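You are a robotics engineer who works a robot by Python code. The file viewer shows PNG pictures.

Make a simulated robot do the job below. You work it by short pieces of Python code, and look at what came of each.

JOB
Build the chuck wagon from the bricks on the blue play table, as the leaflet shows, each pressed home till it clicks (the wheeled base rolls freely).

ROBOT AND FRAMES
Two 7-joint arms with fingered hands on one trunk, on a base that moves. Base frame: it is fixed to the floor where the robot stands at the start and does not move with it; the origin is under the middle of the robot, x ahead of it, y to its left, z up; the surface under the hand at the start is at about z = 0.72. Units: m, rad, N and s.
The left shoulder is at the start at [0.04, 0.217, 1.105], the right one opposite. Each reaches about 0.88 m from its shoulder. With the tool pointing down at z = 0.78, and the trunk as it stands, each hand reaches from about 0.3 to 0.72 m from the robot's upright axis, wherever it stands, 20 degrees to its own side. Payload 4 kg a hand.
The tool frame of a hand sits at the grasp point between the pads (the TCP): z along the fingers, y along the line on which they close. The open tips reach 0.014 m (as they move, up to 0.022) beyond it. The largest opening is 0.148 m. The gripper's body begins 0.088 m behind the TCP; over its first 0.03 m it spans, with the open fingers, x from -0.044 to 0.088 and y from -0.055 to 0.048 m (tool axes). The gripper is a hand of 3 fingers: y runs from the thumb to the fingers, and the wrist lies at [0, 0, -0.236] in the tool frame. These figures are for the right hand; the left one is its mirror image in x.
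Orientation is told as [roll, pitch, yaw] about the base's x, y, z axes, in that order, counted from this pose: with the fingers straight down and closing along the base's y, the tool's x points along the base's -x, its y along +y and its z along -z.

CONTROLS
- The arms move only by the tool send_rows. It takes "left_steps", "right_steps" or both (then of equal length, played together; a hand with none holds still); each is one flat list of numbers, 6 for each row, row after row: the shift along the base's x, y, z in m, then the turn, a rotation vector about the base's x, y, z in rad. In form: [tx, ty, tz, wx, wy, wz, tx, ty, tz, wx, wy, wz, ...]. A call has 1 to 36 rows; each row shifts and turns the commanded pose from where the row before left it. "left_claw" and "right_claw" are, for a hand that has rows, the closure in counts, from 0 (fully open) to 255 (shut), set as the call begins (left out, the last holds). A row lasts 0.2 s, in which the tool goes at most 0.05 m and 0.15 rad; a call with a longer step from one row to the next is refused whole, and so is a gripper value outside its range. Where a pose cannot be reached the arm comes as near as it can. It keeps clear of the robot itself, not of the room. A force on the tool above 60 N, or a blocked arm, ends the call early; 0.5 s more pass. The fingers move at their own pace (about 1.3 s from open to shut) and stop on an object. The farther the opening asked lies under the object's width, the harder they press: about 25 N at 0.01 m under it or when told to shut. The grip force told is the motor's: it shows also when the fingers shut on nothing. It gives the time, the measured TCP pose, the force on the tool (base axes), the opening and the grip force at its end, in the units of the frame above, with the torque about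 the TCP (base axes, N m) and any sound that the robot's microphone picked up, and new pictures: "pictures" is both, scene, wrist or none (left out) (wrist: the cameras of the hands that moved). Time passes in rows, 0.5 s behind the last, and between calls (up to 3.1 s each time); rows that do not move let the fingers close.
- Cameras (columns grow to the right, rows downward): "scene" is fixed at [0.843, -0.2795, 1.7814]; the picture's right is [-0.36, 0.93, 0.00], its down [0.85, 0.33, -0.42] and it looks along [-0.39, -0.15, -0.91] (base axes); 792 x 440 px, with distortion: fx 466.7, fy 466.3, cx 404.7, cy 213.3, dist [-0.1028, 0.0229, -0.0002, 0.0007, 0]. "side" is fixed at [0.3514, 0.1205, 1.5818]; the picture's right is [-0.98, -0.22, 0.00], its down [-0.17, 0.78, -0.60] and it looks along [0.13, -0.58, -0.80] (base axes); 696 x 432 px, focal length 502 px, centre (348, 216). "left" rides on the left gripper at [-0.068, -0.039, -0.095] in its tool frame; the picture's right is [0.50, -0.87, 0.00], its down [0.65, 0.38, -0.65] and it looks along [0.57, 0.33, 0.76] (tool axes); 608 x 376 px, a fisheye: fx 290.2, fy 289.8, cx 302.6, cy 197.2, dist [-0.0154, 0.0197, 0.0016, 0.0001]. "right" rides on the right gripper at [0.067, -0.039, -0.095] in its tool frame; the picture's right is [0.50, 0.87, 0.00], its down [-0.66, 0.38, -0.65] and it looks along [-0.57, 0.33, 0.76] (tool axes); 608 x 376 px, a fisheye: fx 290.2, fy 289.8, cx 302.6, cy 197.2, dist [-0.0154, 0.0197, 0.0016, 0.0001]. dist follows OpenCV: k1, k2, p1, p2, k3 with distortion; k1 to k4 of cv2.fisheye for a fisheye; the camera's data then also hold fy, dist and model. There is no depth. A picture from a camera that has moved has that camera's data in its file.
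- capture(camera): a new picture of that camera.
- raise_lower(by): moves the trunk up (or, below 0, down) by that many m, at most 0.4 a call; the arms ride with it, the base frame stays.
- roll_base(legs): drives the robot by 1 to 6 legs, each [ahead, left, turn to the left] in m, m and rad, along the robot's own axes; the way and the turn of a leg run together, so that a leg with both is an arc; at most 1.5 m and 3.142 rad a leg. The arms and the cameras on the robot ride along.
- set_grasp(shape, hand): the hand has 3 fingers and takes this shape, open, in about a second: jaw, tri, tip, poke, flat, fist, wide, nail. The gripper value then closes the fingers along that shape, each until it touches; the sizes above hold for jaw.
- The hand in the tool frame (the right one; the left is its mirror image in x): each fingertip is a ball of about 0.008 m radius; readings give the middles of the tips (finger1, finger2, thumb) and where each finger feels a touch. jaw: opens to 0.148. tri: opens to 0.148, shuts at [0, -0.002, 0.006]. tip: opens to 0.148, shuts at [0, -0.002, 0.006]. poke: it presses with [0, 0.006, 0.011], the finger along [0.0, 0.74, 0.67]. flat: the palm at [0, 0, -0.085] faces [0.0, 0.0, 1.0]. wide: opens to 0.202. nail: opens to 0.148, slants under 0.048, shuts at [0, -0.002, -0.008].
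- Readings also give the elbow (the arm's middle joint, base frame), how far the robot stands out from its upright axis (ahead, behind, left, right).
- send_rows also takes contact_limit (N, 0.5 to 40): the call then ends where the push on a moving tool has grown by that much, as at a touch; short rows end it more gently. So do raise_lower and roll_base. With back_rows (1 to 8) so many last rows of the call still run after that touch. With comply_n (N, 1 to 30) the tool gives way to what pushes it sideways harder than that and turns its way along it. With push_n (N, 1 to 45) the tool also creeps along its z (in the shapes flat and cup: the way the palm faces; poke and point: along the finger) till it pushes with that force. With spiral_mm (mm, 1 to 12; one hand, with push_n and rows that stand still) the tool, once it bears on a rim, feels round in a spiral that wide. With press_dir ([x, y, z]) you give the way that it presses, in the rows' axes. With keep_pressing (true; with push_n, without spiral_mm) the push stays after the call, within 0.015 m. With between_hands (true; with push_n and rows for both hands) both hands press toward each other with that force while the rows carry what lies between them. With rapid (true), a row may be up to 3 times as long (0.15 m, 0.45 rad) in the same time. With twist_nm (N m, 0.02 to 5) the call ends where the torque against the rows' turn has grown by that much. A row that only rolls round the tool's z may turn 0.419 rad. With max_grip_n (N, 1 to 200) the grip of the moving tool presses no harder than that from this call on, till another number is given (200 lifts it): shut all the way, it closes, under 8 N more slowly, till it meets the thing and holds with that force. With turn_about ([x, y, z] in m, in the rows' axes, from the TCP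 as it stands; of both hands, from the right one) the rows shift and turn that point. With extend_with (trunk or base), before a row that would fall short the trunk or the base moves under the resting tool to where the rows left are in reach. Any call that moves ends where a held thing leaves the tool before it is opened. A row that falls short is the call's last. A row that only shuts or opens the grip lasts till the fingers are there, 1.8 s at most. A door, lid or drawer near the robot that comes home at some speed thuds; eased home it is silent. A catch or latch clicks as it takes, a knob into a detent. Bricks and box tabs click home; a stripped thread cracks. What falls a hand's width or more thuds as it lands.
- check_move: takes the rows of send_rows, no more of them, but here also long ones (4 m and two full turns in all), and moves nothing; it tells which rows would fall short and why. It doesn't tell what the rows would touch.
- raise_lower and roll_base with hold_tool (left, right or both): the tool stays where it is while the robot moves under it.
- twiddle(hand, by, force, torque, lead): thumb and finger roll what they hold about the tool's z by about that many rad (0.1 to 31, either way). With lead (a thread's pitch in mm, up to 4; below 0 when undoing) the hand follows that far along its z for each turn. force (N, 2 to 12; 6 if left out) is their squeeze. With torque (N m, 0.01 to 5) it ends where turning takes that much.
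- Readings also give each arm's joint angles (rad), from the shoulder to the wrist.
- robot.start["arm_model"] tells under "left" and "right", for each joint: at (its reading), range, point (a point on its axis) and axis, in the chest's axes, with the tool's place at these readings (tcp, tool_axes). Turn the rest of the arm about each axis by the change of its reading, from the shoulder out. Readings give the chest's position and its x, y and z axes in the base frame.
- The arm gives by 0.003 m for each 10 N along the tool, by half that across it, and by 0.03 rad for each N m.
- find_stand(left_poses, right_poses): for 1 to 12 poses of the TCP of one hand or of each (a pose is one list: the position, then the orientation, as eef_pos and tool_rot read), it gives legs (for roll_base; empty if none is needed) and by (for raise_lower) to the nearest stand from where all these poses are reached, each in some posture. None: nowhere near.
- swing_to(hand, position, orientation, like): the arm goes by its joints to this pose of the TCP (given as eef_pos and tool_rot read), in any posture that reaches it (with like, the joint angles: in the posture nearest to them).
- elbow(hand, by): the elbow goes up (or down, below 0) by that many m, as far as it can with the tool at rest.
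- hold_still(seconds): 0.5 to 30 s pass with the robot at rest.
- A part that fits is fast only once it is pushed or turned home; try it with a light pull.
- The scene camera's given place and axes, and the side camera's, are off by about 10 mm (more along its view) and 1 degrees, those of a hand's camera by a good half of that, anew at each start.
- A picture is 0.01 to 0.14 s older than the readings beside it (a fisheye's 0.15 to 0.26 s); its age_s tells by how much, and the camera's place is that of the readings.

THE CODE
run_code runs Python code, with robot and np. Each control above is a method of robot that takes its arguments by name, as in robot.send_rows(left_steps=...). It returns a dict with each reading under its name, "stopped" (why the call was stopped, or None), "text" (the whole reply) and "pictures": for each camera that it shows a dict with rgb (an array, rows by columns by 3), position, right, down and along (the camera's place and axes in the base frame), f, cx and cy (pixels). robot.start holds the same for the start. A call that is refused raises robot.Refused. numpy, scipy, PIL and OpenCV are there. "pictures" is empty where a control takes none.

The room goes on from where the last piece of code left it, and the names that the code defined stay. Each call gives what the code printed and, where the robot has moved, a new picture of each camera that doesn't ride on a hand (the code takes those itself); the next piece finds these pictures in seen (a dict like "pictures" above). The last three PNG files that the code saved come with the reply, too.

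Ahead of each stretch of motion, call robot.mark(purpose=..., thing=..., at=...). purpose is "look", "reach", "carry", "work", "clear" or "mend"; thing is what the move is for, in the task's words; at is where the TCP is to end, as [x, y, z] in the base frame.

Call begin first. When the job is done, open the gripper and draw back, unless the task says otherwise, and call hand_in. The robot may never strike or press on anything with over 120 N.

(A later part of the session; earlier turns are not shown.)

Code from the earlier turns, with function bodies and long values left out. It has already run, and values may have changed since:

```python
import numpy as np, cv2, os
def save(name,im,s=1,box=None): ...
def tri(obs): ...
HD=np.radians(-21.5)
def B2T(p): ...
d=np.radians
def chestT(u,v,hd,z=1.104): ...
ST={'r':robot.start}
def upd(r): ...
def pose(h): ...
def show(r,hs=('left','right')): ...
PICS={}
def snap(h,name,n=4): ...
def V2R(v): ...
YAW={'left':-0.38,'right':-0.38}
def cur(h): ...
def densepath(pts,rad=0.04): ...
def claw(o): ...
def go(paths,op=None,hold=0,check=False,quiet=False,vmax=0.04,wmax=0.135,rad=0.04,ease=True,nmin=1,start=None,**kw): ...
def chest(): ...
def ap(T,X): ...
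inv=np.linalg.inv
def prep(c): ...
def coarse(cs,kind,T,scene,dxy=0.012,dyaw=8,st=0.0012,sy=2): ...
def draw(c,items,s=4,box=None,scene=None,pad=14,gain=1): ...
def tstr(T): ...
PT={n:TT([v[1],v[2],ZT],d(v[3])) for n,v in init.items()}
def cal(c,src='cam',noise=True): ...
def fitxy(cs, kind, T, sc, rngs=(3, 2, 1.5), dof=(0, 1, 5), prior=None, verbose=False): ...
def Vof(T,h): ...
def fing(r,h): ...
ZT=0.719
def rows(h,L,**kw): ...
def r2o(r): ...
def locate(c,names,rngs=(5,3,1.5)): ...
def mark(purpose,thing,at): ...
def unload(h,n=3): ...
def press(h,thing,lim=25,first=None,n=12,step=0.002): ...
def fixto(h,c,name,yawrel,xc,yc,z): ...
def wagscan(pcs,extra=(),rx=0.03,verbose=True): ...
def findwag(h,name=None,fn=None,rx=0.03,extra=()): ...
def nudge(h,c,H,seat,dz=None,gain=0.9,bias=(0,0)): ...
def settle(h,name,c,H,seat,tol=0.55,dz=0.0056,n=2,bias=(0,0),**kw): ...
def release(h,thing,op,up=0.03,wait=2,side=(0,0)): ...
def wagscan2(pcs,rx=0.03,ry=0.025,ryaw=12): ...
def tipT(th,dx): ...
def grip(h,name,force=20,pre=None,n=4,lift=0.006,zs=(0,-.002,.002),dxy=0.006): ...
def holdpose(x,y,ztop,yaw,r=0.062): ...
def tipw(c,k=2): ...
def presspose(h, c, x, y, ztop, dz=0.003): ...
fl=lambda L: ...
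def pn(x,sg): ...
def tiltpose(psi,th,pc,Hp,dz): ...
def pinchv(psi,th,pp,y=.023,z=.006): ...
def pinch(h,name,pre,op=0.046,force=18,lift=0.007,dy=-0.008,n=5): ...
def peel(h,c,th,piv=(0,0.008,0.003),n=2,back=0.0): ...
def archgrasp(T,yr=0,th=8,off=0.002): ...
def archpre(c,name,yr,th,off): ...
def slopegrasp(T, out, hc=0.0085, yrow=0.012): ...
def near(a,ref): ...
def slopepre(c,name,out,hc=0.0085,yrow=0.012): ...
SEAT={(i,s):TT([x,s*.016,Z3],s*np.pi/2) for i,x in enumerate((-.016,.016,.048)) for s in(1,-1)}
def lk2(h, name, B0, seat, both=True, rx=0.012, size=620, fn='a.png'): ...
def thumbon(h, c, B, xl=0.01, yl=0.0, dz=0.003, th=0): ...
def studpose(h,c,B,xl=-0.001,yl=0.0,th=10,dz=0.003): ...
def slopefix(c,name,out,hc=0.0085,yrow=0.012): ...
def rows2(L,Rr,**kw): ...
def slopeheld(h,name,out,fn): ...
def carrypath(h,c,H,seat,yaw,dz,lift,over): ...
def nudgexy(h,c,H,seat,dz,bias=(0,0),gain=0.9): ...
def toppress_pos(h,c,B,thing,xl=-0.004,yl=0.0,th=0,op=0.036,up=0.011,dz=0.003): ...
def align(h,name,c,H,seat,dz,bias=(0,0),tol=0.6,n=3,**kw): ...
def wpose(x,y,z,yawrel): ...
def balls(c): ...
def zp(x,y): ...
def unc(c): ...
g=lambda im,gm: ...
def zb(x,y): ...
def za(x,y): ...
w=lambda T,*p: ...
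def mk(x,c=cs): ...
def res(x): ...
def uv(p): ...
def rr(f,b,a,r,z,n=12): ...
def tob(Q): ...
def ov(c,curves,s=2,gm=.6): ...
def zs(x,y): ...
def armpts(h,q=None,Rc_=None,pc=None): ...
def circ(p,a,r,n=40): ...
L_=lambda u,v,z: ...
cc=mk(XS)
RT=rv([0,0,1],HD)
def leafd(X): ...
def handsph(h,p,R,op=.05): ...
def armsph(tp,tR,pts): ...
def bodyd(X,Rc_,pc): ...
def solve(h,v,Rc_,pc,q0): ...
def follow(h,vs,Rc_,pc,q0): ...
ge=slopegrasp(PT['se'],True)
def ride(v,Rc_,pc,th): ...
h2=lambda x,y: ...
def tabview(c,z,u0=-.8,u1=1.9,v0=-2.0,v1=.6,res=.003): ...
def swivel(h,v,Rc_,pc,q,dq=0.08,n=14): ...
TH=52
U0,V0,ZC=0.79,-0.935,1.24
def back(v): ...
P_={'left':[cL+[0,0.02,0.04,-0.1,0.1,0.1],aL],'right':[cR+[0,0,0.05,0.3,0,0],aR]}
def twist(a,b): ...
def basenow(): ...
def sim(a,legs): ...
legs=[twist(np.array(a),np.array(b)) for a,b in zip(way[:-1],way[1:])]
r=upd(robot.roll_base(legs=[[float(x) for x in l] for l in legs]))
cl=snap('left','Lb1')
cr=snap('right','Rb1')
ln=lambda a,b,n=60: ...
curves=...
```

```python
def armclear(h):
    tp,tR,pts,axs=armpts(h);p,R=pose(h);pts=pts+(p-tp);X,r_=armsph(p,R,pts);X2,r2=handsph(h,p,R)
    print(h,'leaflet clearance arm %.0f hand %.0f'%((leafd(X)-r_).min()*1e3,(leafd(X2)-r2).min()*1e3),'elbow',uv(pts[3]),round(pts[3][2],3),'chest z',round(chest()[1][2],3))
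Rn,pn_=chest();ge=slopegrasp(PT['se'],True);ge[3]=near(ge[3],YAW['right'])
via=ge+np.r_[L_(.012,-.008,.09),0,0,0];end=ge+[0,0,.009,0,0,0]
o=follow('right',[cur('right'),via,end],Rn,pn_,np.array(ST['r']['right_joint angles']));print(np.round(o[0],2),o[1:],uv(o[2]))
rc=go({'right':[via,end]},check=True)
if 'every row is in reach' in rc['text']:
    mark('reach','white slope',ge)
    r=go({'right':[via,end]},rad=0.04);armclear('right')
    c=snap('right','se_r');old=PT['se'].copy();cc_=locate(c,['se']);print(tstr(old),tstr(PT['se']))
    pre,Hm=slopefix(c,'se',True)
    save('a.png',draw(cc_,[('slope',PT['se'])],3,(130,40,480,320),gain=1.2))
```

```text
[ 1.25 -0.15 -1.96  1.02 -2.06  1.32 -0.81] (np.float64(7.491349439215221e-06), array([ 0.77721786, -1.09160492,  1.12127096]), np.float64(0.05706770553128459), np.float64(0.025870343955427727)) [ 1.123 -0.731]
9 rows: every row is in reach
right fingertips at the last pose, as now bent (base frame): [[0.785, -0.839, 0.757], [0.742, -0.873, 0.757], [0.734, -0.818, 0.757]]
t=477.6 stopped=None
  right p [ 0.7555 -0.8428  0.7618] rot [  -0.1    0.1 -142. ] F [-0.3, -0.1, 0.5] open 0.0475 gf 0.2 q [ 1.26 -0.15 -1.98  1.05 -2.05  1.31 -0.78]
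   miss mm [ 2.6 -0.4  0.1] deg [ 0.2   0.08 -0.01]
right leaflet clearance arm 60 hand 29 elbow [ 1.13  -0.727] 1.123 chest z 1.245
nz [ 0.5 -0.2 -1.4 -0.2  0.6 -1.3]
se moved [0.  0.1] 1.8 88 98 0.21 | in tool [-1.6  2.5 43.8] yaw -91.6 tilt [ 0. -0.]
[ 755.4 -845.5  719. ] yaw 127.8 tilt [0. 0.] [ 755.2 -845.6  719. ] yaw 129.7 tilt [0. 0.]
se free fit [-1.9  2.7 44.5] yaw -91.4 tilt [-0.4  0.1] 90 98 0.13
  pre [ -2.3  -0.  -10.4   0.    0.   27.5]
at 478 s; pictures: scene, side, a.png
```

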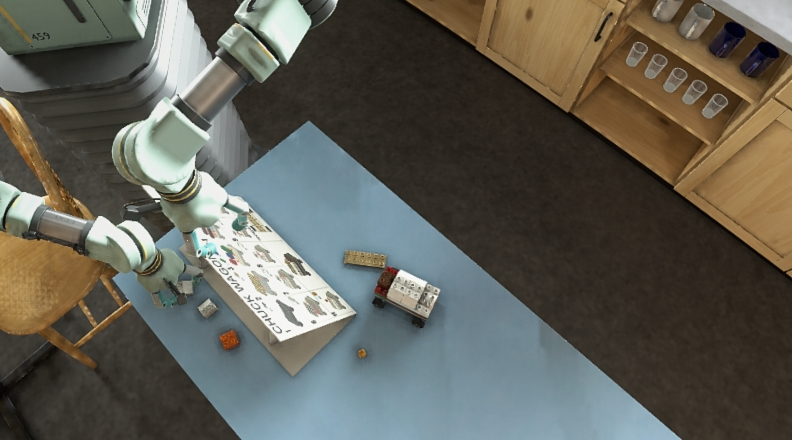

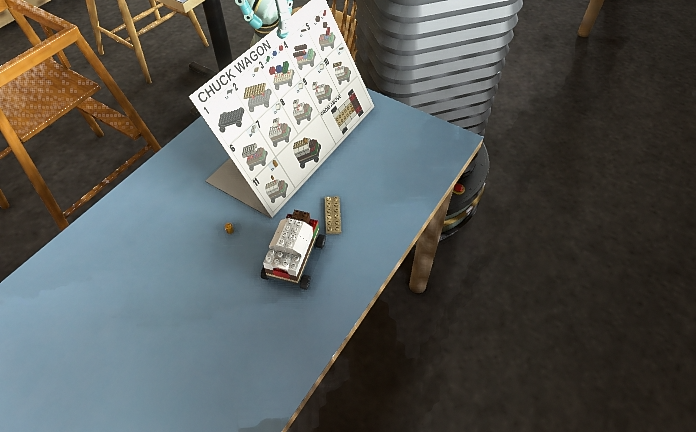

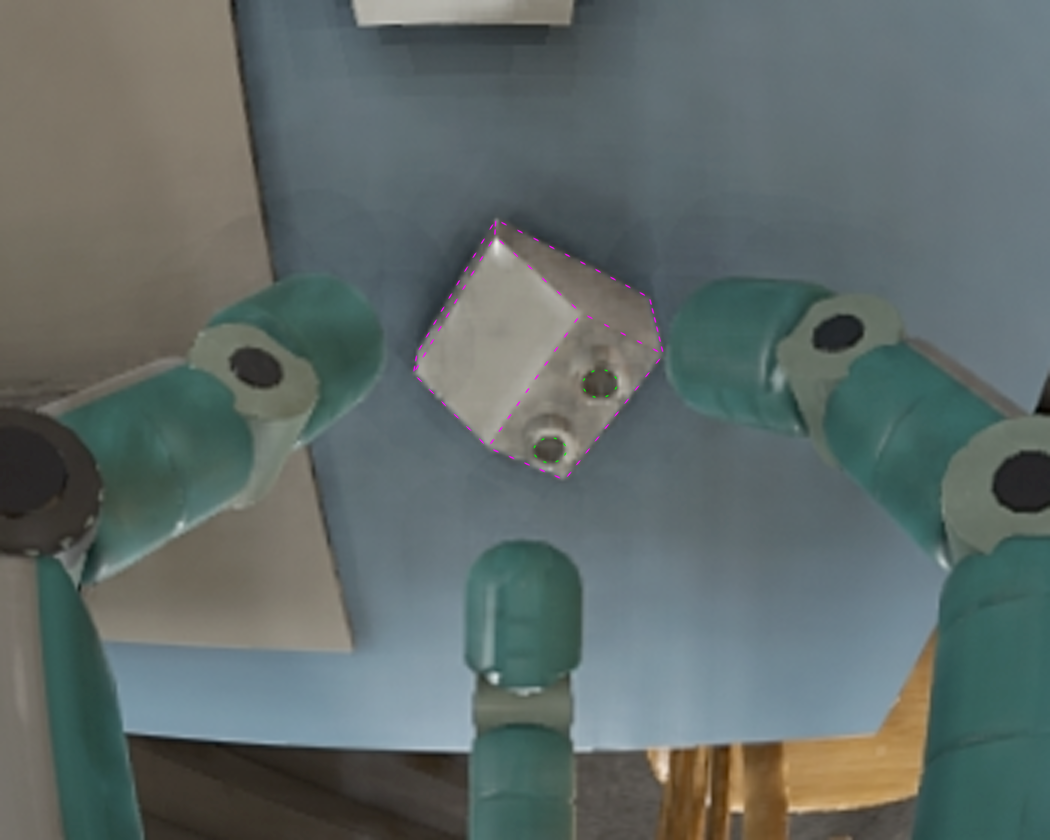

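```python
r=rows('right',[pre*0.65,pre*0.35])
r=rows('right',[[0,0,0]]*3,right_claw=claw(0.018),max_grip_n=9);fing(r,'right')
mark('carry','white slope',np.ravel(ap(PT['wagon']@SEAT[2,-1],np.array([0,0,.034]))))
r=rows('right',[[0,0,0.003],[0,0,0.005]]);fing(r,'right')
c,HR=slopeheld('right','se',True,'a.png')
print('world z',(cal(c)['tool']@HR)[2,3]-ZT)
```

```text
t=478.6 stopped=None
  right p [ 0.7502 -0.8437  0.7517] rot [  -0.1   -0.2 -140.5] F [-0.2, -0.3, 0.6] open 0.0475 gf 0.1 q [ 1.24 -0.16 -1.99  1.03 -2.05  1.3  -0.81]
t=484.1 stopped=None
  right p [ 0.7503 -0.8436  0.7516] rot [  -0.1   -0.2 -140.5] F [0.1, 1.2, 0.3] open 0.0225 gf 9.5 q [ 1.24 -0.16 -1.99  1.03 -2.05  1.3  -0.82]
{'right_fingertips': [[0.019, 0.0057, 0.0041], [-0.0192, 0.0046, 0.0052], [-0.0005, -0.0082, 0.0027]], 'right_touch': [[0.0168, 0.008, 0.013], [-0.0152, 0.0077, 0.0136], None]}
t=485.0 stopped=None
  right p [ 0.7509 -0.8426  0.7611] rot [  -0.1   -0.2 -140.5] F [-0.3, 0.8, 0.0] open 0.0225 gf 8.8 q [ 1.26 -0.15 -1.98  1.06 -2.05  1.31 -0.8 ]
{'right_fingertips': [[0.019, 0.0057, 0.0041], [-0.0192, 0.0046, 0.0052], [-0.0005, -0.0082, 0.0027]], 'right_touch': [[0.0155, 0.0084, 0.0134], [-0.0162, 0.0088, 0.0142], None]}
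se [-0.1 -2.7 31. ] yaw -90.1 tilt [-1.1  1.5] 57 63 0.15
world z 0.011089274382906078
at 485 s; pictures: scene, side, a.png
```

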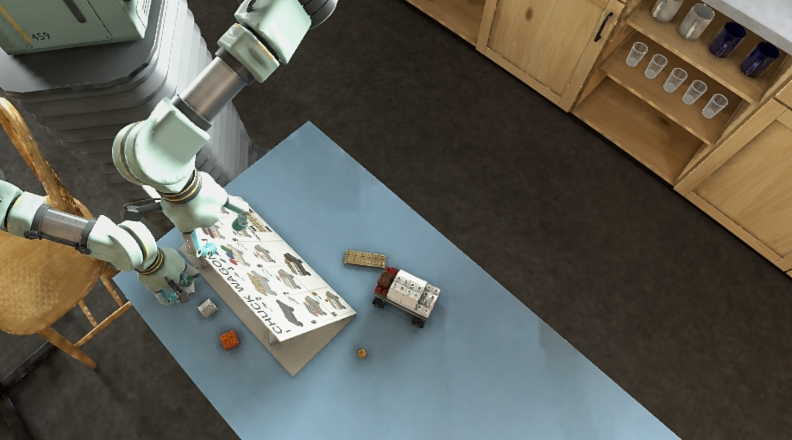

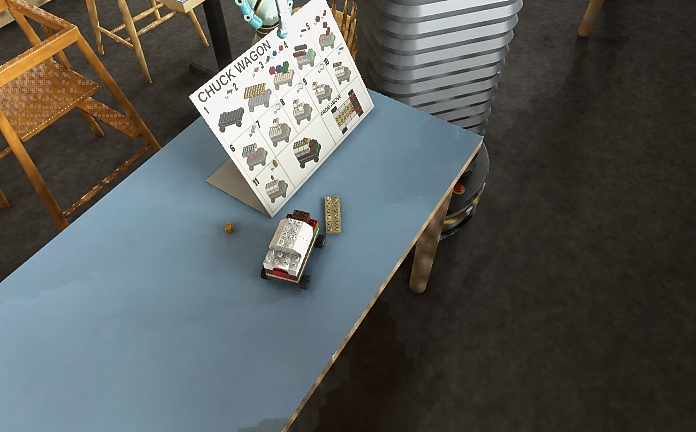

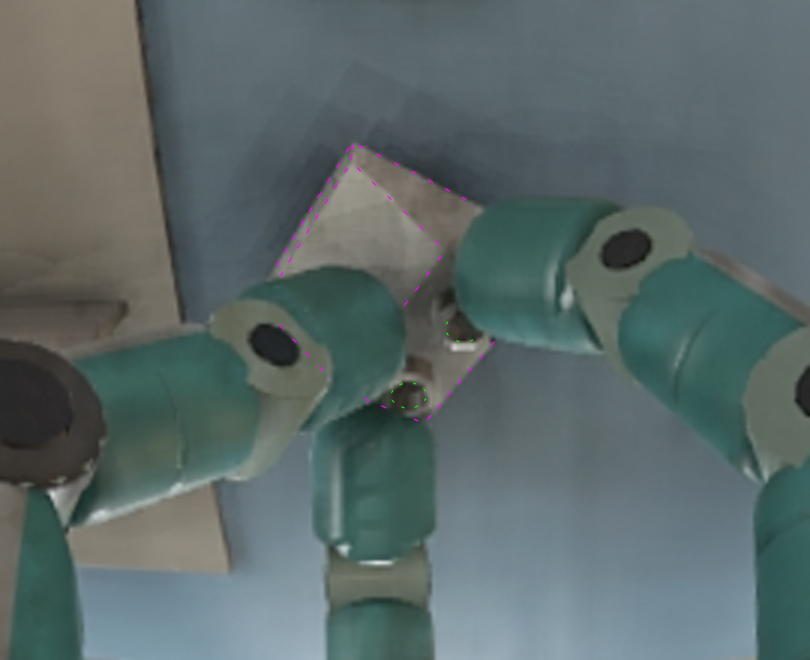

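```python
def leafd(X):
    Y=np.atleast_2d(X)@RT;o=np.array([.775,0,ZT]);t_=np.array([.9195,0,.984]);Ln=np.linalg.norm(t_-o);e=(t_-o)/Ln;s=np.clip((Y-o)@e,0,Ln);Q=o+s[:,None]*e;Q[:,1]=np.clip(Y[:,1],-.612,-.188)
    dd=np.linalg.norm(Y-Q,axis=1)
    for v_ in(-.523,-.272):
        a=np.array([.955,v_,ZT]);b=np.array([.90,v_,.935]);t=np.clip((Y-a)@(b-a)/((b-a)@(b-a)),0,1);dd=np.minimum(dd,np.linalg.norm(Y-a-t[:,None]*(b-a),axis=1)-.003)
    return dd
def pathclear(h,P_,op=.05,q=None,start=None,chs=None):
    Rn,pn_=chs or chest();D=densepath([cur(h) if start is None else start]+list(P_),0.04);q=np.array(ST['r'][h+'_joint angles']) if q is None else q;out=[]
    for v in D[np.linspace(0,len(D)-1,40).astype(int)]:
        o=solve(h,v,Rn,pn_,q);q=o[0];X,r_=handsph(h,v[:3],V2R(v),op);out.append([o[1],o[3],(leafd(X)-r_).min(),o[4],o[2][2]])
    out=np.array(out);print(h,'ikerr %.4f arm %.0f hand %.0f body %.0f elbow z %.3f'%(out[:,0].max(),out[:,1].min()*1e3,out[:,2].min()*1e3,out[:,3].min()*1e3,out[-1,4]),np.round(q,2));return q
cR=cur('right');tR_=np.r_[L_(1.07,-.665,1.03),d(266+TH),0,0]
PR=[cR+np.r_[L_(.02,-.02,.07),d(5),0,0],tR_]
pathclear('right',PR,.025);go({'right':PR},check=True)
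c_=cal(PICS['se_r'])
gf=slopegrasp(PT['sf'],True);gf[3]=near(gf[3],YAW['left'])
PL=[np.r_[L_(1.035,-.43,1.055),gf[3],0,0],np.r_[L_(1.025,-.438,.86),gf[3],0,0]]
q=pathclear('left',PL);q2=pathclear('left',PL+[gf])
sw=swivel('left',gf,*chest(),q2);print(' '.join('%.2f:%d'%(a,b*1e3) for a,b,c_,_ in sw[::2]))
# work poses at the home stand with this trunk height
hs=chestT(.254,-.199,HD,1.245)
for h,v,y0 in(('right',wpose(48,16,110,180),d(266)),('left',wpose(48,-16,110,0),d(86)),('right',holdpose(-.048,0,.083,d(176)),0),('right',np.r_[PT['p26'][:2,3],.7355,d(195),0,0],0),('right',np.r_[PT['p26'][:2,3],.7355,d(105),0,0],0),('left',np.r_[PT['cone'][:2,3],.74,d(0),0,0],0),('right',wpose(16,0,120,90),0)):
    s0=np.r_[L_(.65,-.2 if h=='right' else .05,1.0),d(166) if h=='right' else d(-72),0,0]
    pathclear(h,[v],q=np.array([1.81,.1,-1.75,1.62,-1.86,1.68,-.74] if h=='right' else [2.04,.82,-2.13,1.82,-1.76,1.55,-2.02]),start=s0,chs=hs)
```

```text
right ikerr 0.0001 arm 60 hand 29 body 26 elbow z 1.370 [ 1.96  0.33 -1.98  2.06 -1.75  1.37 -2.24]
15 rows: every row is in reach
right fingertips at the last pose, as now bent (base frame): [[0.742, -0.994, 1.024], [0.769, -1.02, 1.024], [0.746, -1.018, 1.027]]
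left ikerr 0.0001 arm 107 hand 50 body 148 elbow z 1.229 [ 1.57  0.36 -2.09  1.42 -1.83  1.25 -1.76]
left ikerr 0.0001 arm 12 hand 33 body 124 elbow z 1.155 [ 1.36  0.34 -2.11  1.29 -1.91  1.09 -1.73]
1.07:-14 1.08:-10 1.09:-7 1.10:-3 1.12:0 1.13:4 1.14:8 1.16:13 1.17:16 1.18:19 1.19:21 1.20:24 1.21:25 1.21:25
right ikerr 0.0000 arm 259 hand 149 body 62 elbow z 1.210 [ 1.51 -0.15 -2.12  1.56 -1.96  1.2  -2.03]
left ikerr 0.0000 arm 255 hand 152 body 147 elbow z 1.136 [ 1.25  0.53 -1.75  1.9  -2.44  1.62  1.27]
right ikerr 0.0000 arm 193 hand 66 body 114 elbow z 1.180 [ 1.42  0.26 -2.01  1.66 -2.14  1.31 -0.77]
right ikerr 0.0000 arm 184 hand 56 body 106 elbow z 1.138 [ 1.3   0.28 -2.15  1.65 -2.24  1.13 -0.96]
right ikerr 0.0000 arm 184 hand 65 body 106 elbow z 1.093 [ 1.14  0.35 -1.89  1.65 -2.43  1.38  0.43]
left ikerr 0.0000 arm 92 hand 14 body 75 elbow z 1.113 [ 1.22  0.13 -1.92  0.88 -1.95  1.24 -0.72]
right ikerr 0.0000 arm 237 hand 122 body 69 elbow z 1.184 [ 1.43 -0.03 -1.97  1.57 -2.12  1.4  -0.63]
at 485 s; pictures: scene, side
```

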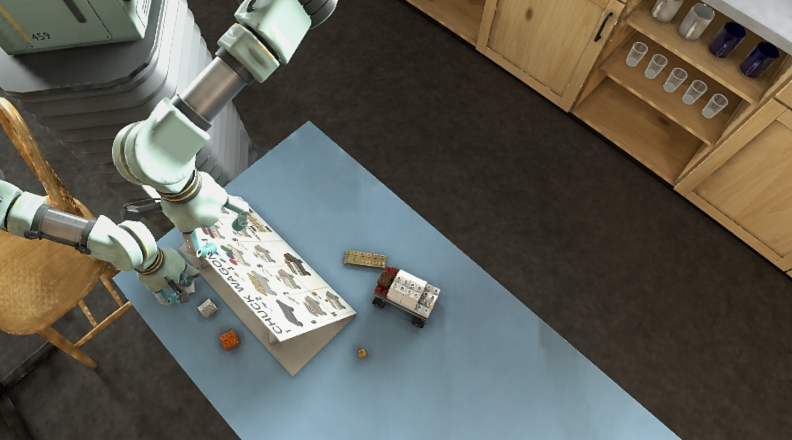

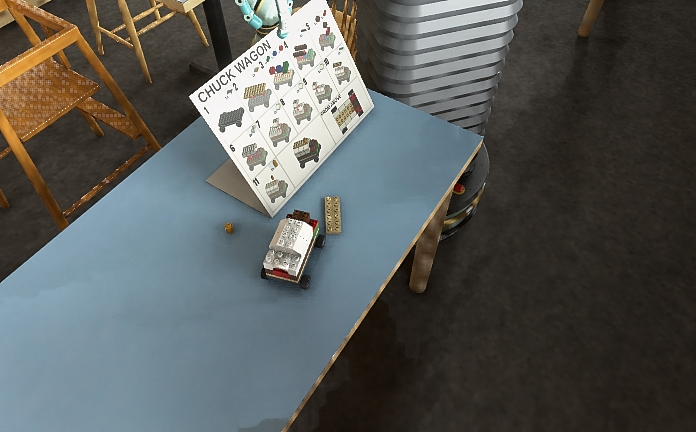

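```python
r=go({'right':PR},rad=0.04,vmax=0.035);fing(r,'right');armclear('right')
assert r['right_opening']>0.02 and not r['stopped']
mark('reach','white slope',gf)
PL=[np.r_[L_(1.03,-.43,1.055),gf[3],0,0],np.r_[L_(1.012,-.44,.815),gf[3],0,0]]
r=go({'left':PL},rad=0.05);armclear('left')
c=snap('left','sf_r');old=PT['sf'].copy();cc_=locate(c,['sf']);print(tstr(old),tstr(PT['sf']))
save('a.png',draw(cc_,[('slope',PT['sf'])],2,(0,0,608,376),gain=1.2))
gf=slopegrasp(PT['sf'],True);gf[3]=near(gf[3],YAW['left']);q2=pathclear('left',[gf])
```

```text
t=488.6 stopped=None
  right p [ 0.7535 -1.0117  1.0288] rot [  0.2   0.5 -42. ] F [0.0, -0.3, -0.1] open 0.0225 gf 9.2 q [ 1.95  0.34 -1.96  2.08 -1.77  1.4  -2.22]
   miss mm [ 1.7 -0.8 -1.2] deg [0.   0.43 0.23]
{'right_fingertips': [[0.019, 0.0057, 0.0041], [-0.0192, 0.0046, 0.0052], [-0.0005, -0.0082, 0.0027]], 'right_touch': [[0.0167, 0.008, 0.0132], [-0.0152, 0.0083, 0.014], None]}
right leaflet clearance arm 302 hand 125 elbow [ 1.267 -0.84 ] 1.364 chest z 1.245
t=491.4 stopped=None
  left p [ 0.7822 -0.7821  0.8142] rot [  0.3   0.2 -20.1] F [-0.1, 0.0, -0.2] open 0.0476 gf 0.1 q [ 1.48  0.38 -2.09  1.42 -1.91  1.19 -1.7 ]
   miss mm [ 1.9 -1.8 -0.8] deg [0.12 0.4  0.1 ]
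left leaflet clearance arm 65 hand 58 elbow [ 0.777 -0.433] 1.197 chest z 1.245
nz [-0.7  0.  -0.2 -0.2 -0.8 -0.9]
sf moved [-0.2 -0.1] -2.4 96 98 0.19 | in tool [12.4  4.7 94.5] yaw -87.5 tilt [0.2 0.4]
[ 772.3 -773.3  719. ] yaw -110.2 tilt [0. 0.] [ 772.3 -773.1  719. ] yaw -112.6 tilt [0. 0.]
left ikerr 0.0001 arm 12 hand 32 body 124 elbow z 1.153 [ 1.35  0.35 -2.1   1.28 -1.92  1.1  -1.78]
at 491 s; pictures: scene, side, a.png
```

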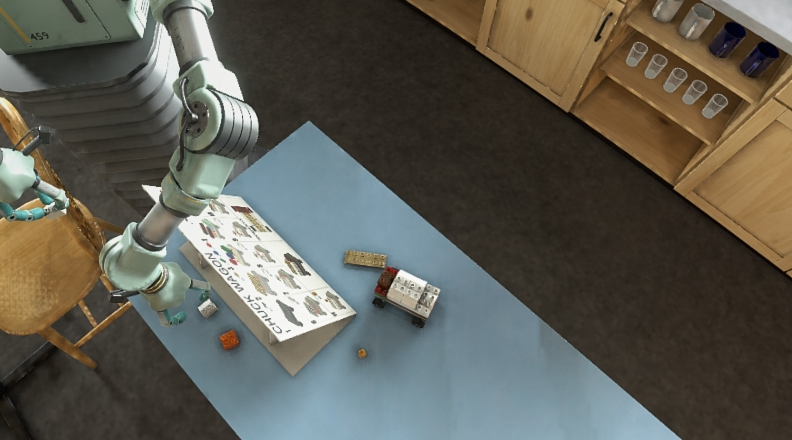

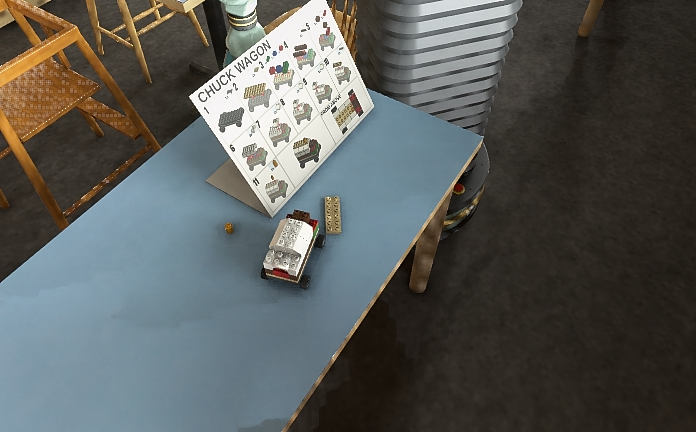

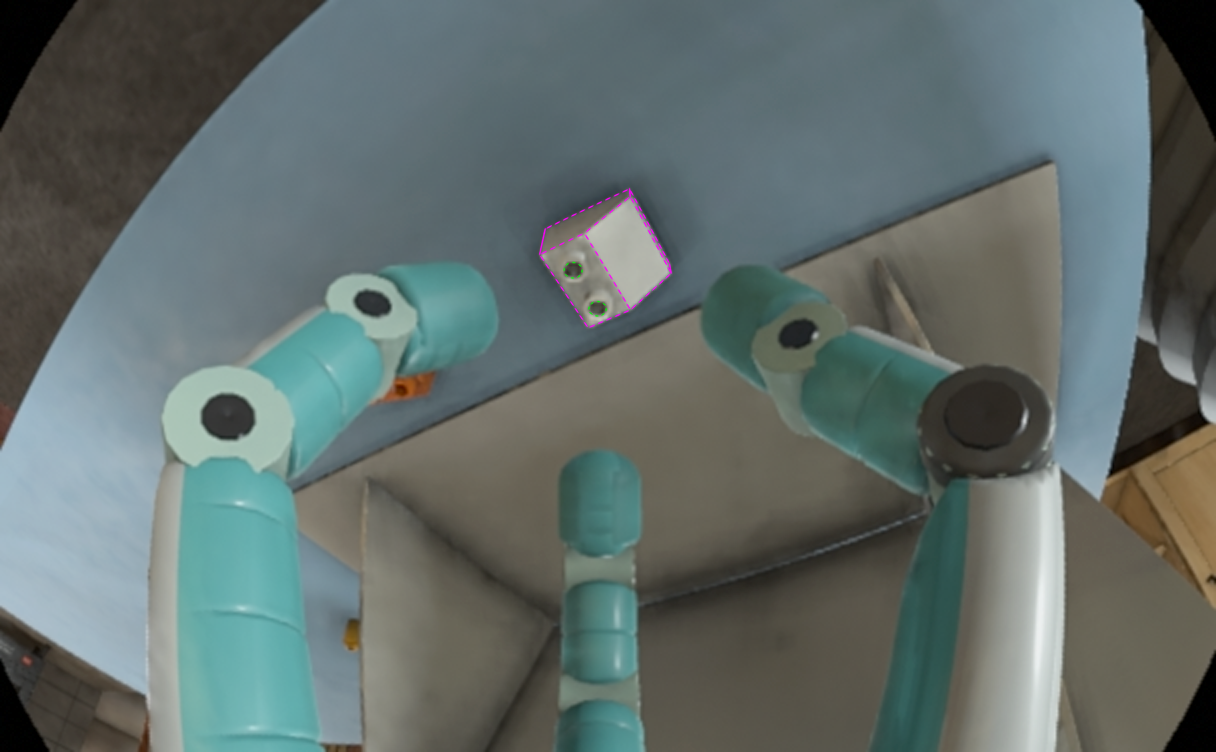

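```python
r=upd(robot.elbow(hand='left',by=0.055));show(r,['left']);armclear('left')
q2=pathclear('left',[gf])
r=go({'left':[gf+[0,0,.009,0,0,0]]},vmax=0.025);armclear('left')
c=snap('left','sf_r2');old=PT['sf'].copy();cc_=locate(c,['sf']);print(tstr(old),tstr(PT['sf']))
pre,Hm=slopefix(c,'sf',True)
save('a.png',draw(cc_,[('slope',PT['sf'])],3,(130,40,480,320),gain=1.2))
q2=pathclear('left',[gf])
```

```text
t=492.8 stopped=None
  left p [ 0.7824 -0.7824  0.814 ] rot [  0.2   0.2 -20. ] F [0.1, -0.4, -0.1] open 0.0476 gf 0.1 q [ 1.68  0.22 -2.49  1.43 -1.46  0.83 -1.66]
left leaflet clearance arm 73 hand 58 elbow [ 0.822 -0.451] 1.252 chest z 1.238
left ikerr 0.0001 arm 24 hand 32 body 122 elbow z 1.202 [ 1.54  0.21 -2.51  1.31 -1.48  0.77 -1.71]
t=495.0 stopped=None
  left p [ 0.7689 -0.7744  0.7607] rot [ -0.2  -0.3 -22.6] F [0.2, -0.1, -0.1] open 0.0476 gf 0.1 q [ 1.52  0.3  -2.36  1.37 -1.67  0.9  -1.68]
   miss mm [-1.9  2.4 -1. ] deg [-0.05 -0.27 -0.2 ]
left leaflet clearance arm 22 hand 30 elbow [ 0.797 -0.44 ] 1.191 chest z 1.234
nz [-2.1 -0.9 -0.3  0.3 -0.4  0.1]
sf moved [-0. -0.] 0.0 88 90 0.19 | in tool [-0.5  4.8 41.8] yaw -90.0 tilt [-0.3 -0.1]
[ 772.3 -773.1  719. ] yaw -112.6 tilt [0. 0.] [ 772.3 -773.1  719. ] yaw -112.6 tilt [0. 0.]
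sf free fit [-0.1  4.9 42.5] yaw -90.3 tilt [-0.2  0.3] 88 90 0.12
  pre [ 0.7  0.5 -8.5  0.   0.   0.5]
left ikerr 0.0000 arm 19 hand 30 body 126 elbow z 1.184 [ 1.49  0.27 -2.36  1.32 -1.66  0.9  -1.71]
at 495 s; pictures: scene, side, a.png
```

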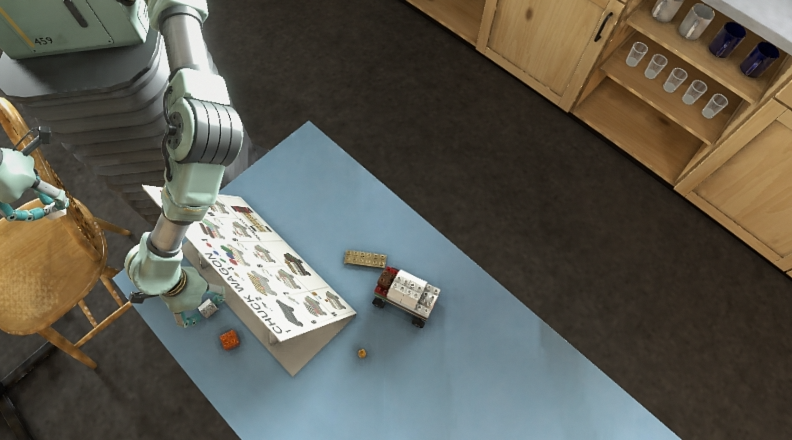

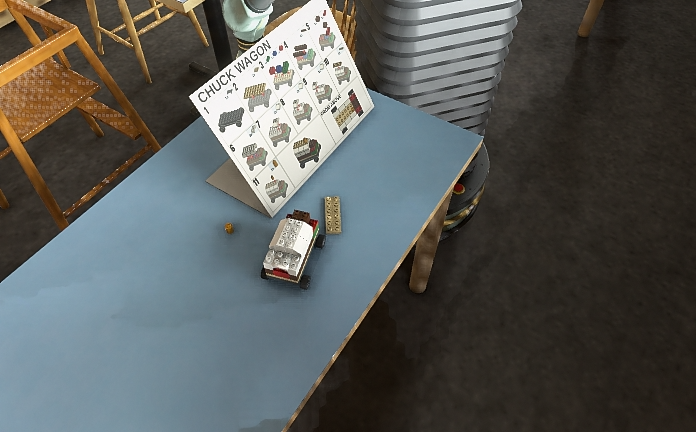

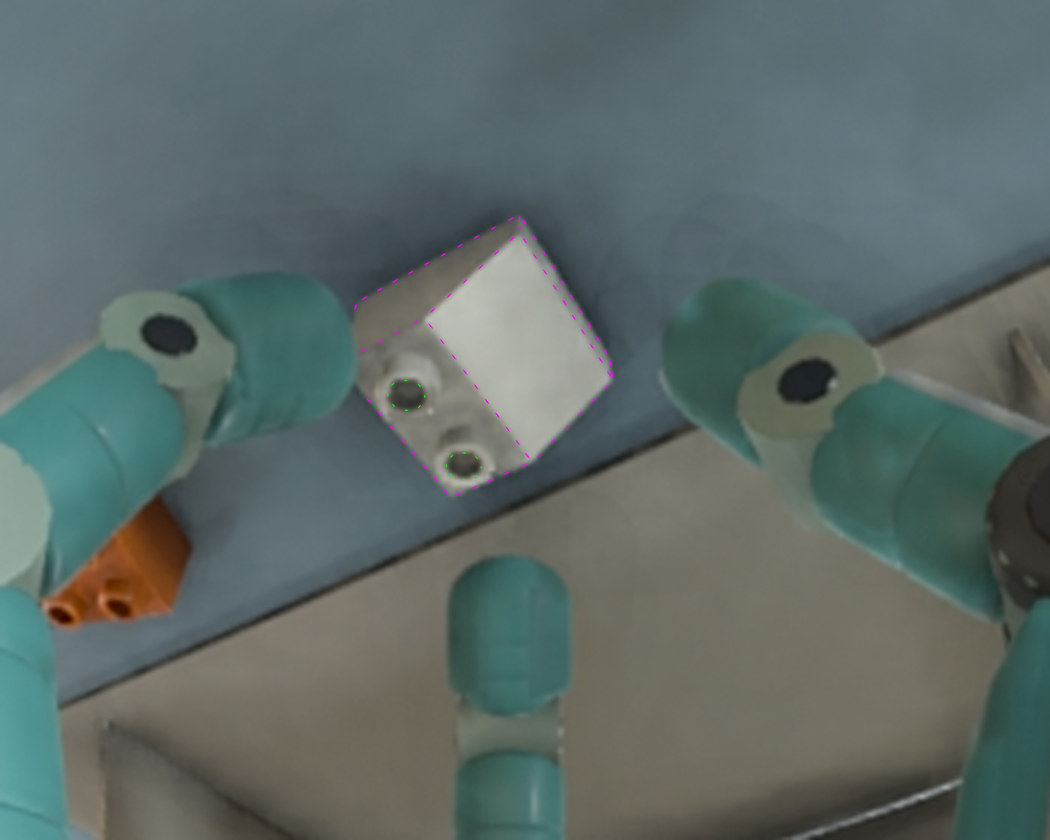

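```python
pre[2]+=0.0005
r=rows('left',[pre*0.65,pre*0.35])
r=rows('left',[[0,0,0]],left_claw=claw(0.018),max_grip_n=9);fing(r,'left')
if r['left_gripper_force']<6: r=rows('left',[[0,0,0]]);fing(r,'left')
mark('carry','white slope',np.ravel(ap(PT['wagon']@SEAT[2,-1],np.array([0,0,.034]))))
r=rows('left',[[0,0,0.003],[0,0,0.005]]);fing(r,'left')
c,HL=slopeheld('left','sf',True,'a.png')
print('world z',(cal(c)['tool']@HL)[2,3]-ZT);armclear('left')
```

```text
t=495.8 stopped=None
  left p [ 0.769  -0.7752  0.7536] rot [ -0.2  -0.3 -22.6] F [0.6, 0.7, -0.3] open 0.0476 gf 0.0 q [ 1.47  0.3  -2.32  1.33 -1.71  0.92 -1.7 ]
t=497.7 stopped=None
  left p [ 0.7691 -0.7753  0.7538] rot [ -0.2  -0.2 -22.5] F [-0.3, -0.5, 0.1] open 0.0167 gf 0.1 q [ 1.48  0.3  -2.32  1.33 -1.71  0.92 -1.7 ]
{'left_fingertips': [[-0.0157, 0.009, 0.0067], [0.0172, 0.0104, 0.0071], [-0.0001, -0.0165, 0.0062]]}
t=498.1 stopped=None
  left p [ 0.7691 -0.7755  0.754 ] rot [ -0.2  -0.2 -22.6] F [0.8, 0.1, -0.2] open 0.0177 gf 0.1 q [ 1.48  0.3  -2.32  1.34 -1.71  0.92 -1.7 ]
{'left_fingertips': [[-0.0148, 0.0079, 0.0055], [0.0151, 0.0089, 0.0063], [-0.0001, -0.0165, 0.0062]]}
t=499.0 stopped=None
  left p [ 0.7695 -0.7754  0.7621] rot [ -0.2  -0.2 -22.6] F [-0.4, 0.3, 0.5] open 0.0177 gf 0.1 q [ 1.47  0.33 -2.27  1.36 -1.77  0.97 -1.7 ]
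{'left_fingertips': [[-0.0148, 0.0079, 0.0055], [0.0151, 0.0089, 0.0063], [-0.0001, -0.0165, 0.0062]]}
sf [-3.1 -9.2 36.8] yaw -95.0 tilt [ 4.2 27.8] 23 60 0.13
world z 0.005615353396115186
left leaflet clearance arm 21 hand 31 elbow [ 0.789 -0.439] 1.183 chest z 1.241
at 499 s; pictures: scene, side, a.png
```

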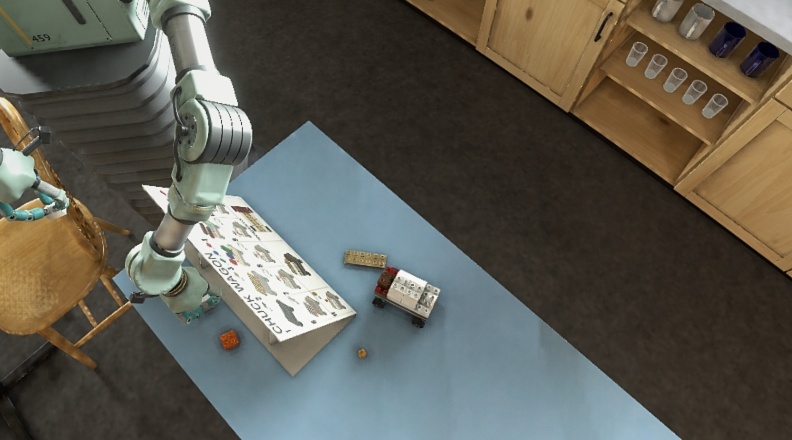

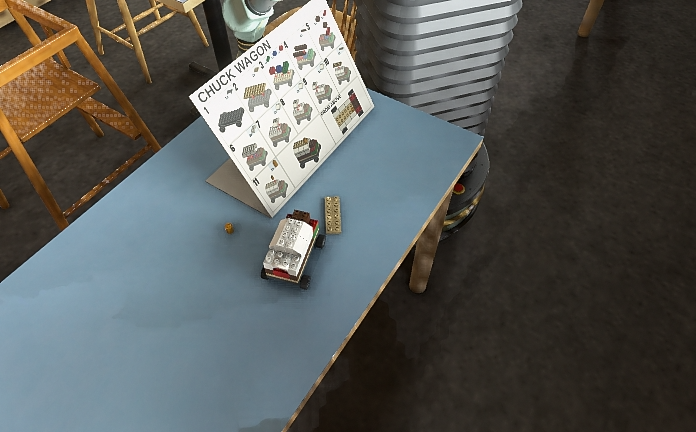

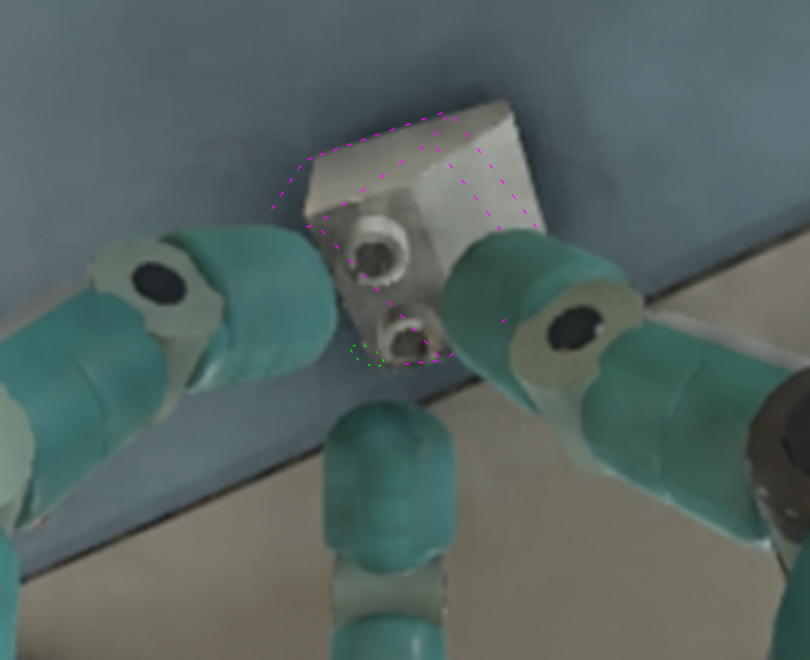

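```python
cp=prep(cal(c));T0=PT['sf'].copy();best=None
T=coarse([cp],'slope',T0,[],0.016,24,0.001,3);T,inf=fitxy([cp],'slope',T,[],(4,2.5,1.5));print(tstr(T0),tstr(T),inf);PT['sf']=T
save('a.png',draw(cp,[('slope',T)],3,(170,70,440,290),gain=1.2))
print('in tool',tstr(inv(cal(c)['tool'])@T))
for k in PICS:
    if k.startswith(('sa','sb','sc','sd','se')) and 'tp' in PICS[k]:print(k,PICS[k]['hand'],np.round(PICS[k]['tp'],4),np.round(PICS[k]['tips']*1e3,1).tolist())
```

```text
[ 772.3 -773.1  719. ] yaw -112.6 tilt [0. 0.] [ 765.1 -784.3  719. ] yaw -123.5 tilt [0. 0.] {'n': 70, 'tot': 78, 'med': 0.31, 'sd': array([0.09, 0.08, 0.31])}
in tool [ 0.6 -9.1 42.4] yaw -79.0 tilt [-0.2 -0.2]
sa_r left [ 0.5853 -0.2249  0.7524] [[-27.2, 15.9, 6.0], [27.7, 16.0, 6.7], [0.0, -31.9, 6.1]]
sa_g0 left [ 0.5878 -0.2253  0.7528] [[-19.5, 6.4, 4.9], [19.7, 7.0, 5.1], [-0.2, -11.9, 2.4]]
sa_g left [ 0.5877 -0.2243  0.7596] [[-19.5, 6.4, 4.9], [19.7, 7.0, 5.1], [-0.2, -11.9, 2.4]]
sc_r right [ 0.4148 -0.8114  0.7542] [[27.8, 16.3, 5.9], [-27.3, 16.1, 6.0], [-0.4, -31.1, 5.8]]
sb_r left [ 0.7285 -0.2827  0.7529] [[-28.6, 16.5, 6.2], [28.0, 15.3, 6.5], [-0.3, -32.0, 6.5]]
sc_g right [ 0.416  -0.8117  0.7601] [[20.3, 6.2, 4.8], [-18.2, 4.0, 4.9], [-0.1, -11.1, 2.4]]
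sb_g left [ 0.5897 -0.1949  0.8583] [[-19.3, 4.8, 5.8], [21.0, 7.2, 5.4], [0.1, -12.1, 2.1]]
sd_r right [ 0.3608 -0.8004  0.7536] [[28.6, 16.7, 5.0], [-27.9, 15.7, 5.5], [0.3, -32.4, 5.8]]
sd_g right [ 0.3597 -0.8001  0.7591] [[20.2, 7.3, 5.2], [-17.6, 3.8, 4.7], [0.2, -9.8, 1.8]]
se_r right [ 0.7555 -0.8428  0.7618] [[27.7, 16.0, 5.9], [-27.3, 16.2, 5.4], [0.1, -32.1, 5.8]]
se_g right [ 0.7509 -0.8426  0.7611] [[19.0, 5.7, 4.1], [-19.2, 4.6, 5.2], [-0.5, -8.2, 2.7]]
at 499 s; pictures: a.png
```

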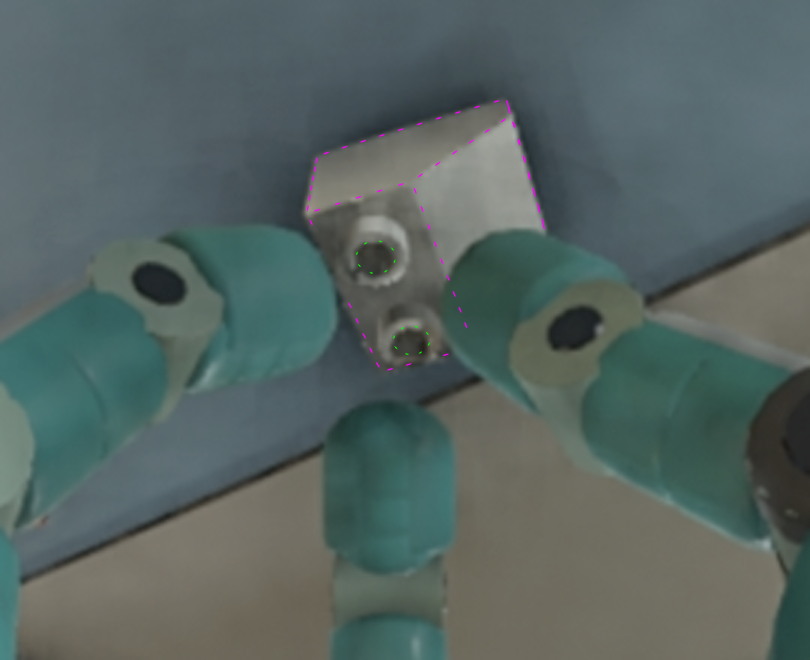

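```python
gf=slopegrasp(PT['sf'],True,hc=0.0073,yrow=0.013);gf[3]=near(gf[3],YAW['left']);print(gf,uv(gf));pathclear('left',[gf])
mark('mend','white slope',gf)
s=Vof(cal(c)['tool'],'left');up=gf.copy();up[2]=s[2]
r=go({'left':[up]},start={'left':s},op={'left':0.048},nmin=3,vmax=0.01)
r=rows('left',[[0,0,(gf[2]-s[2])*0.6],[0,0,(gf[2]-s[2])*0.4]]);armclear('left')
c=snap('left','sf_r3');old=PT['sf'].copy();cc_=locate(c,['sf'])
pre,Hm=slopefix(c,'sf',True,hc=0.0073,yrow=0.013);print(np.round(c['tips']*1e3,1))
save('a.png',draw(cc_,[('slope',PT['sf'])],3,(130,40,480,320),gain=1.2))
```

```text
[ 0.76230049 -0.78843512  0.7515     -0.5855261   0.          0.        ] [ 0.998 -0.454]
left ikerr 0.0000 arm 14 hand 29 body 126 elbow z 1.178 [ 1.45  0.3  -2.29  1.36 -1.78  0.95 -1.84]
t=499.9 stopped=None
  left p [ 0.7619 -0.7876  0.7617] rot [ -0.2   0.  -33.5] F [0.4, 0.3, -0.3] open 0.0465 gf 0.1 q [ 1.44  0.35 -2.21  1.4  -1.87  1.02 -1.84]
   miss mm [-0.4  0.8  0.3] deg [ 0.09 -0.14  0.09]
t=500.7 stopped=None
  left p [ 0.7627 -0.7862  0.7532] rot [ -0.1   0.1 -33.6] F [-0.5, 0.4, -0.3] open 0.0465 gf 0.0 q [ 1.42  0.34 -2.21  1.38 -1.87  1.01 -1.85]
left leaflet clearance arm 13 hand 29 elbow [ 0.784 -0.441] 1.169 chest z 1.243
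nz [-0.3  0.6 -2.5 -0.1  0.  -0.4]
sf moved [0. 0.] -0.3 85 90 0.22 | in tool [-1.3  3.6 35.8] yaw -89.7 tilt [ 0.2 -0.1]
sf free fit [-0.9  3.9 36.6] yaw -89.9 tilt [ 0.2 -0.1] 85 90 0.12
  pre [ 0.1 -1.7 -3.7  0.   0.  -4.7]
[[-28.3  16.1   6.3]
 [ 26.5  15.9   5.7]
 [  0.  -31.9   6. ]]
at 501 s; pictures: scene, side, a.png
```

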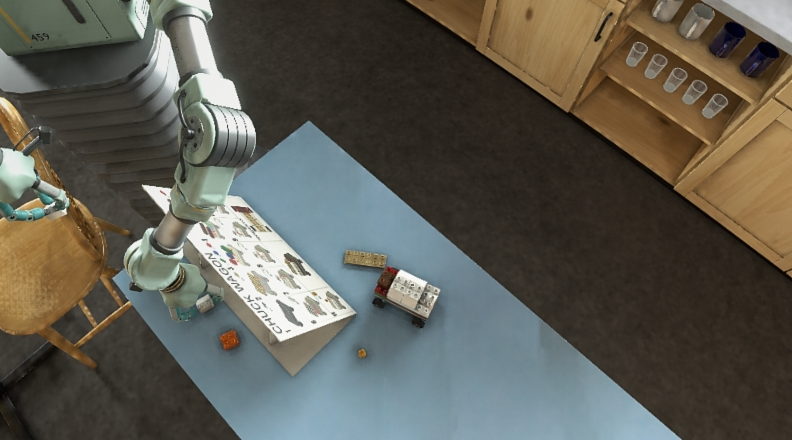

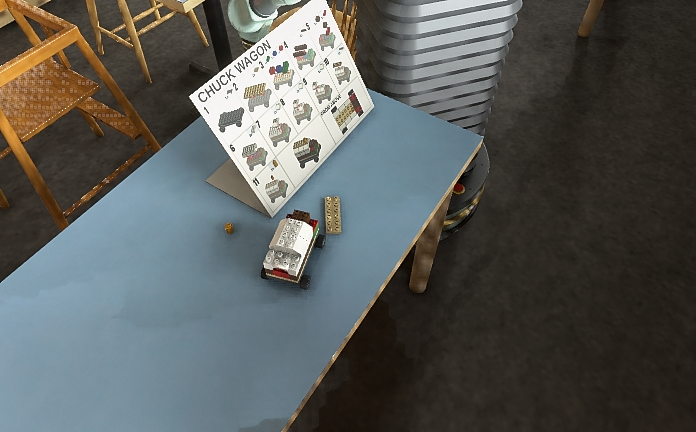

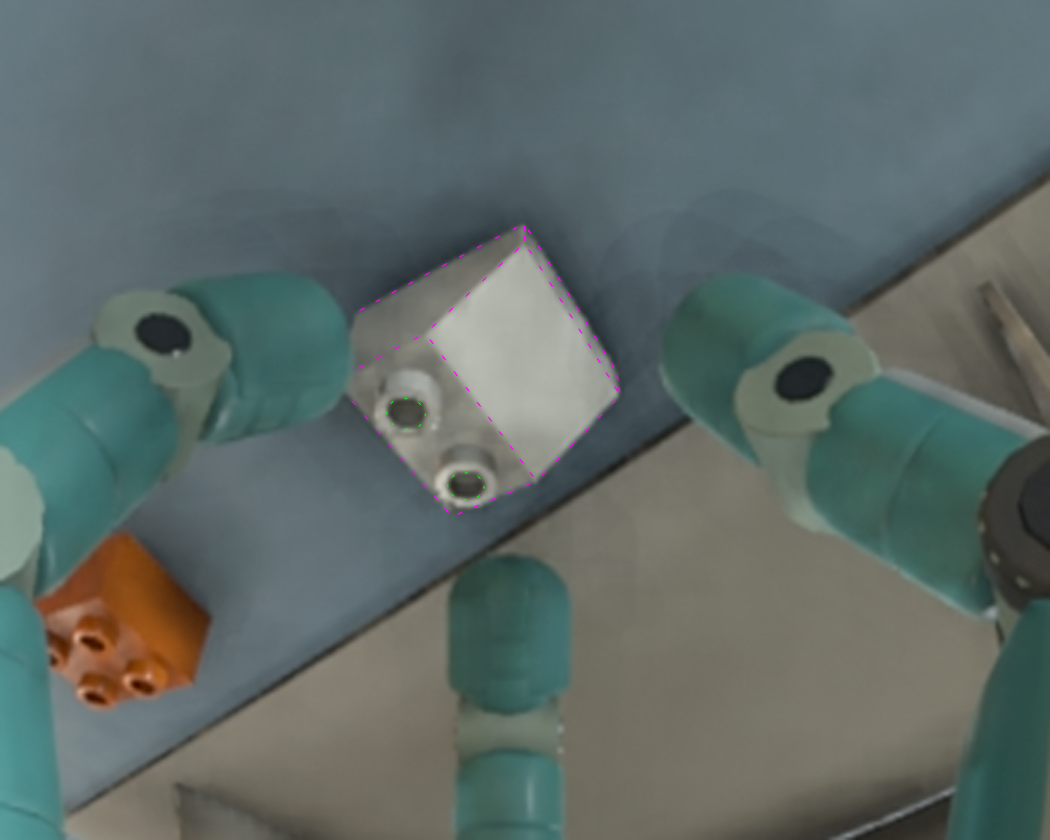

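```python
pre[2]=-0.0029
r=rows('left',[pre*0.7,pre*0.3])
r=rows('left',[[0,0,0]],left_claw=claw(0.018),max_grip_n=9);fing(r,'left');armclear('left')
if r['left_gripper_force']>5:
    mark('carry','white slope',np.ravel(ap(PT['wagon']@SEAT[2,-1],np.array([0,0,.034]))))
    r=rows('left',[[0,0,0.003],[0,0,0.006]]);fing(r,'left')
c,HL=slopeheld('left','sf',True,'a.png')
print('world z',(cal(c)['tool']@HL)[2,3]-ZT)
```

```text
t=501.5 stopped=None
  left p [ 0.7603 -0.7889  0.749 ] rot [ -0.1   0.1 -33.5] F [0.3, 0.1, 0.3] open 0.0465 gf 0.0 q [ 1.41  0.33 -2.22  1.37 -1.87  1.   -1.84]
t=506.6 stopped=None
  left p [ 0.7628 -0.7893  0.7486] rot [ -0.2   0.1 -34. ] F [0.0, 0.8, 1.5] open 0.0267 gf 4.8 q [ 1.41  0.33 -2.22  1.37 -1.87  1.   -1.86]
{'left_fingertips': [[-0.0197, 0.0083, 0.0049], [0.0195, 0.0065, 0.0042], [-0.0001, -0.0151, 0.0031]], 'left_touch': [[-0.0158, 0.0101, 0.0108], [0.0148, 0.0086, 0.0117], None]}
left leaflet clearance arm 11 hand 30 elbow [ 0.786 -0.442] 1.166 chest z 1.243
sf [-0.8  0.9 30.3] yaw -91.7 tilt [0.5 0.3] 52 57 0.1
world z -0.000985153042222131
at 507 s; pictures: scene, side, a.png
```

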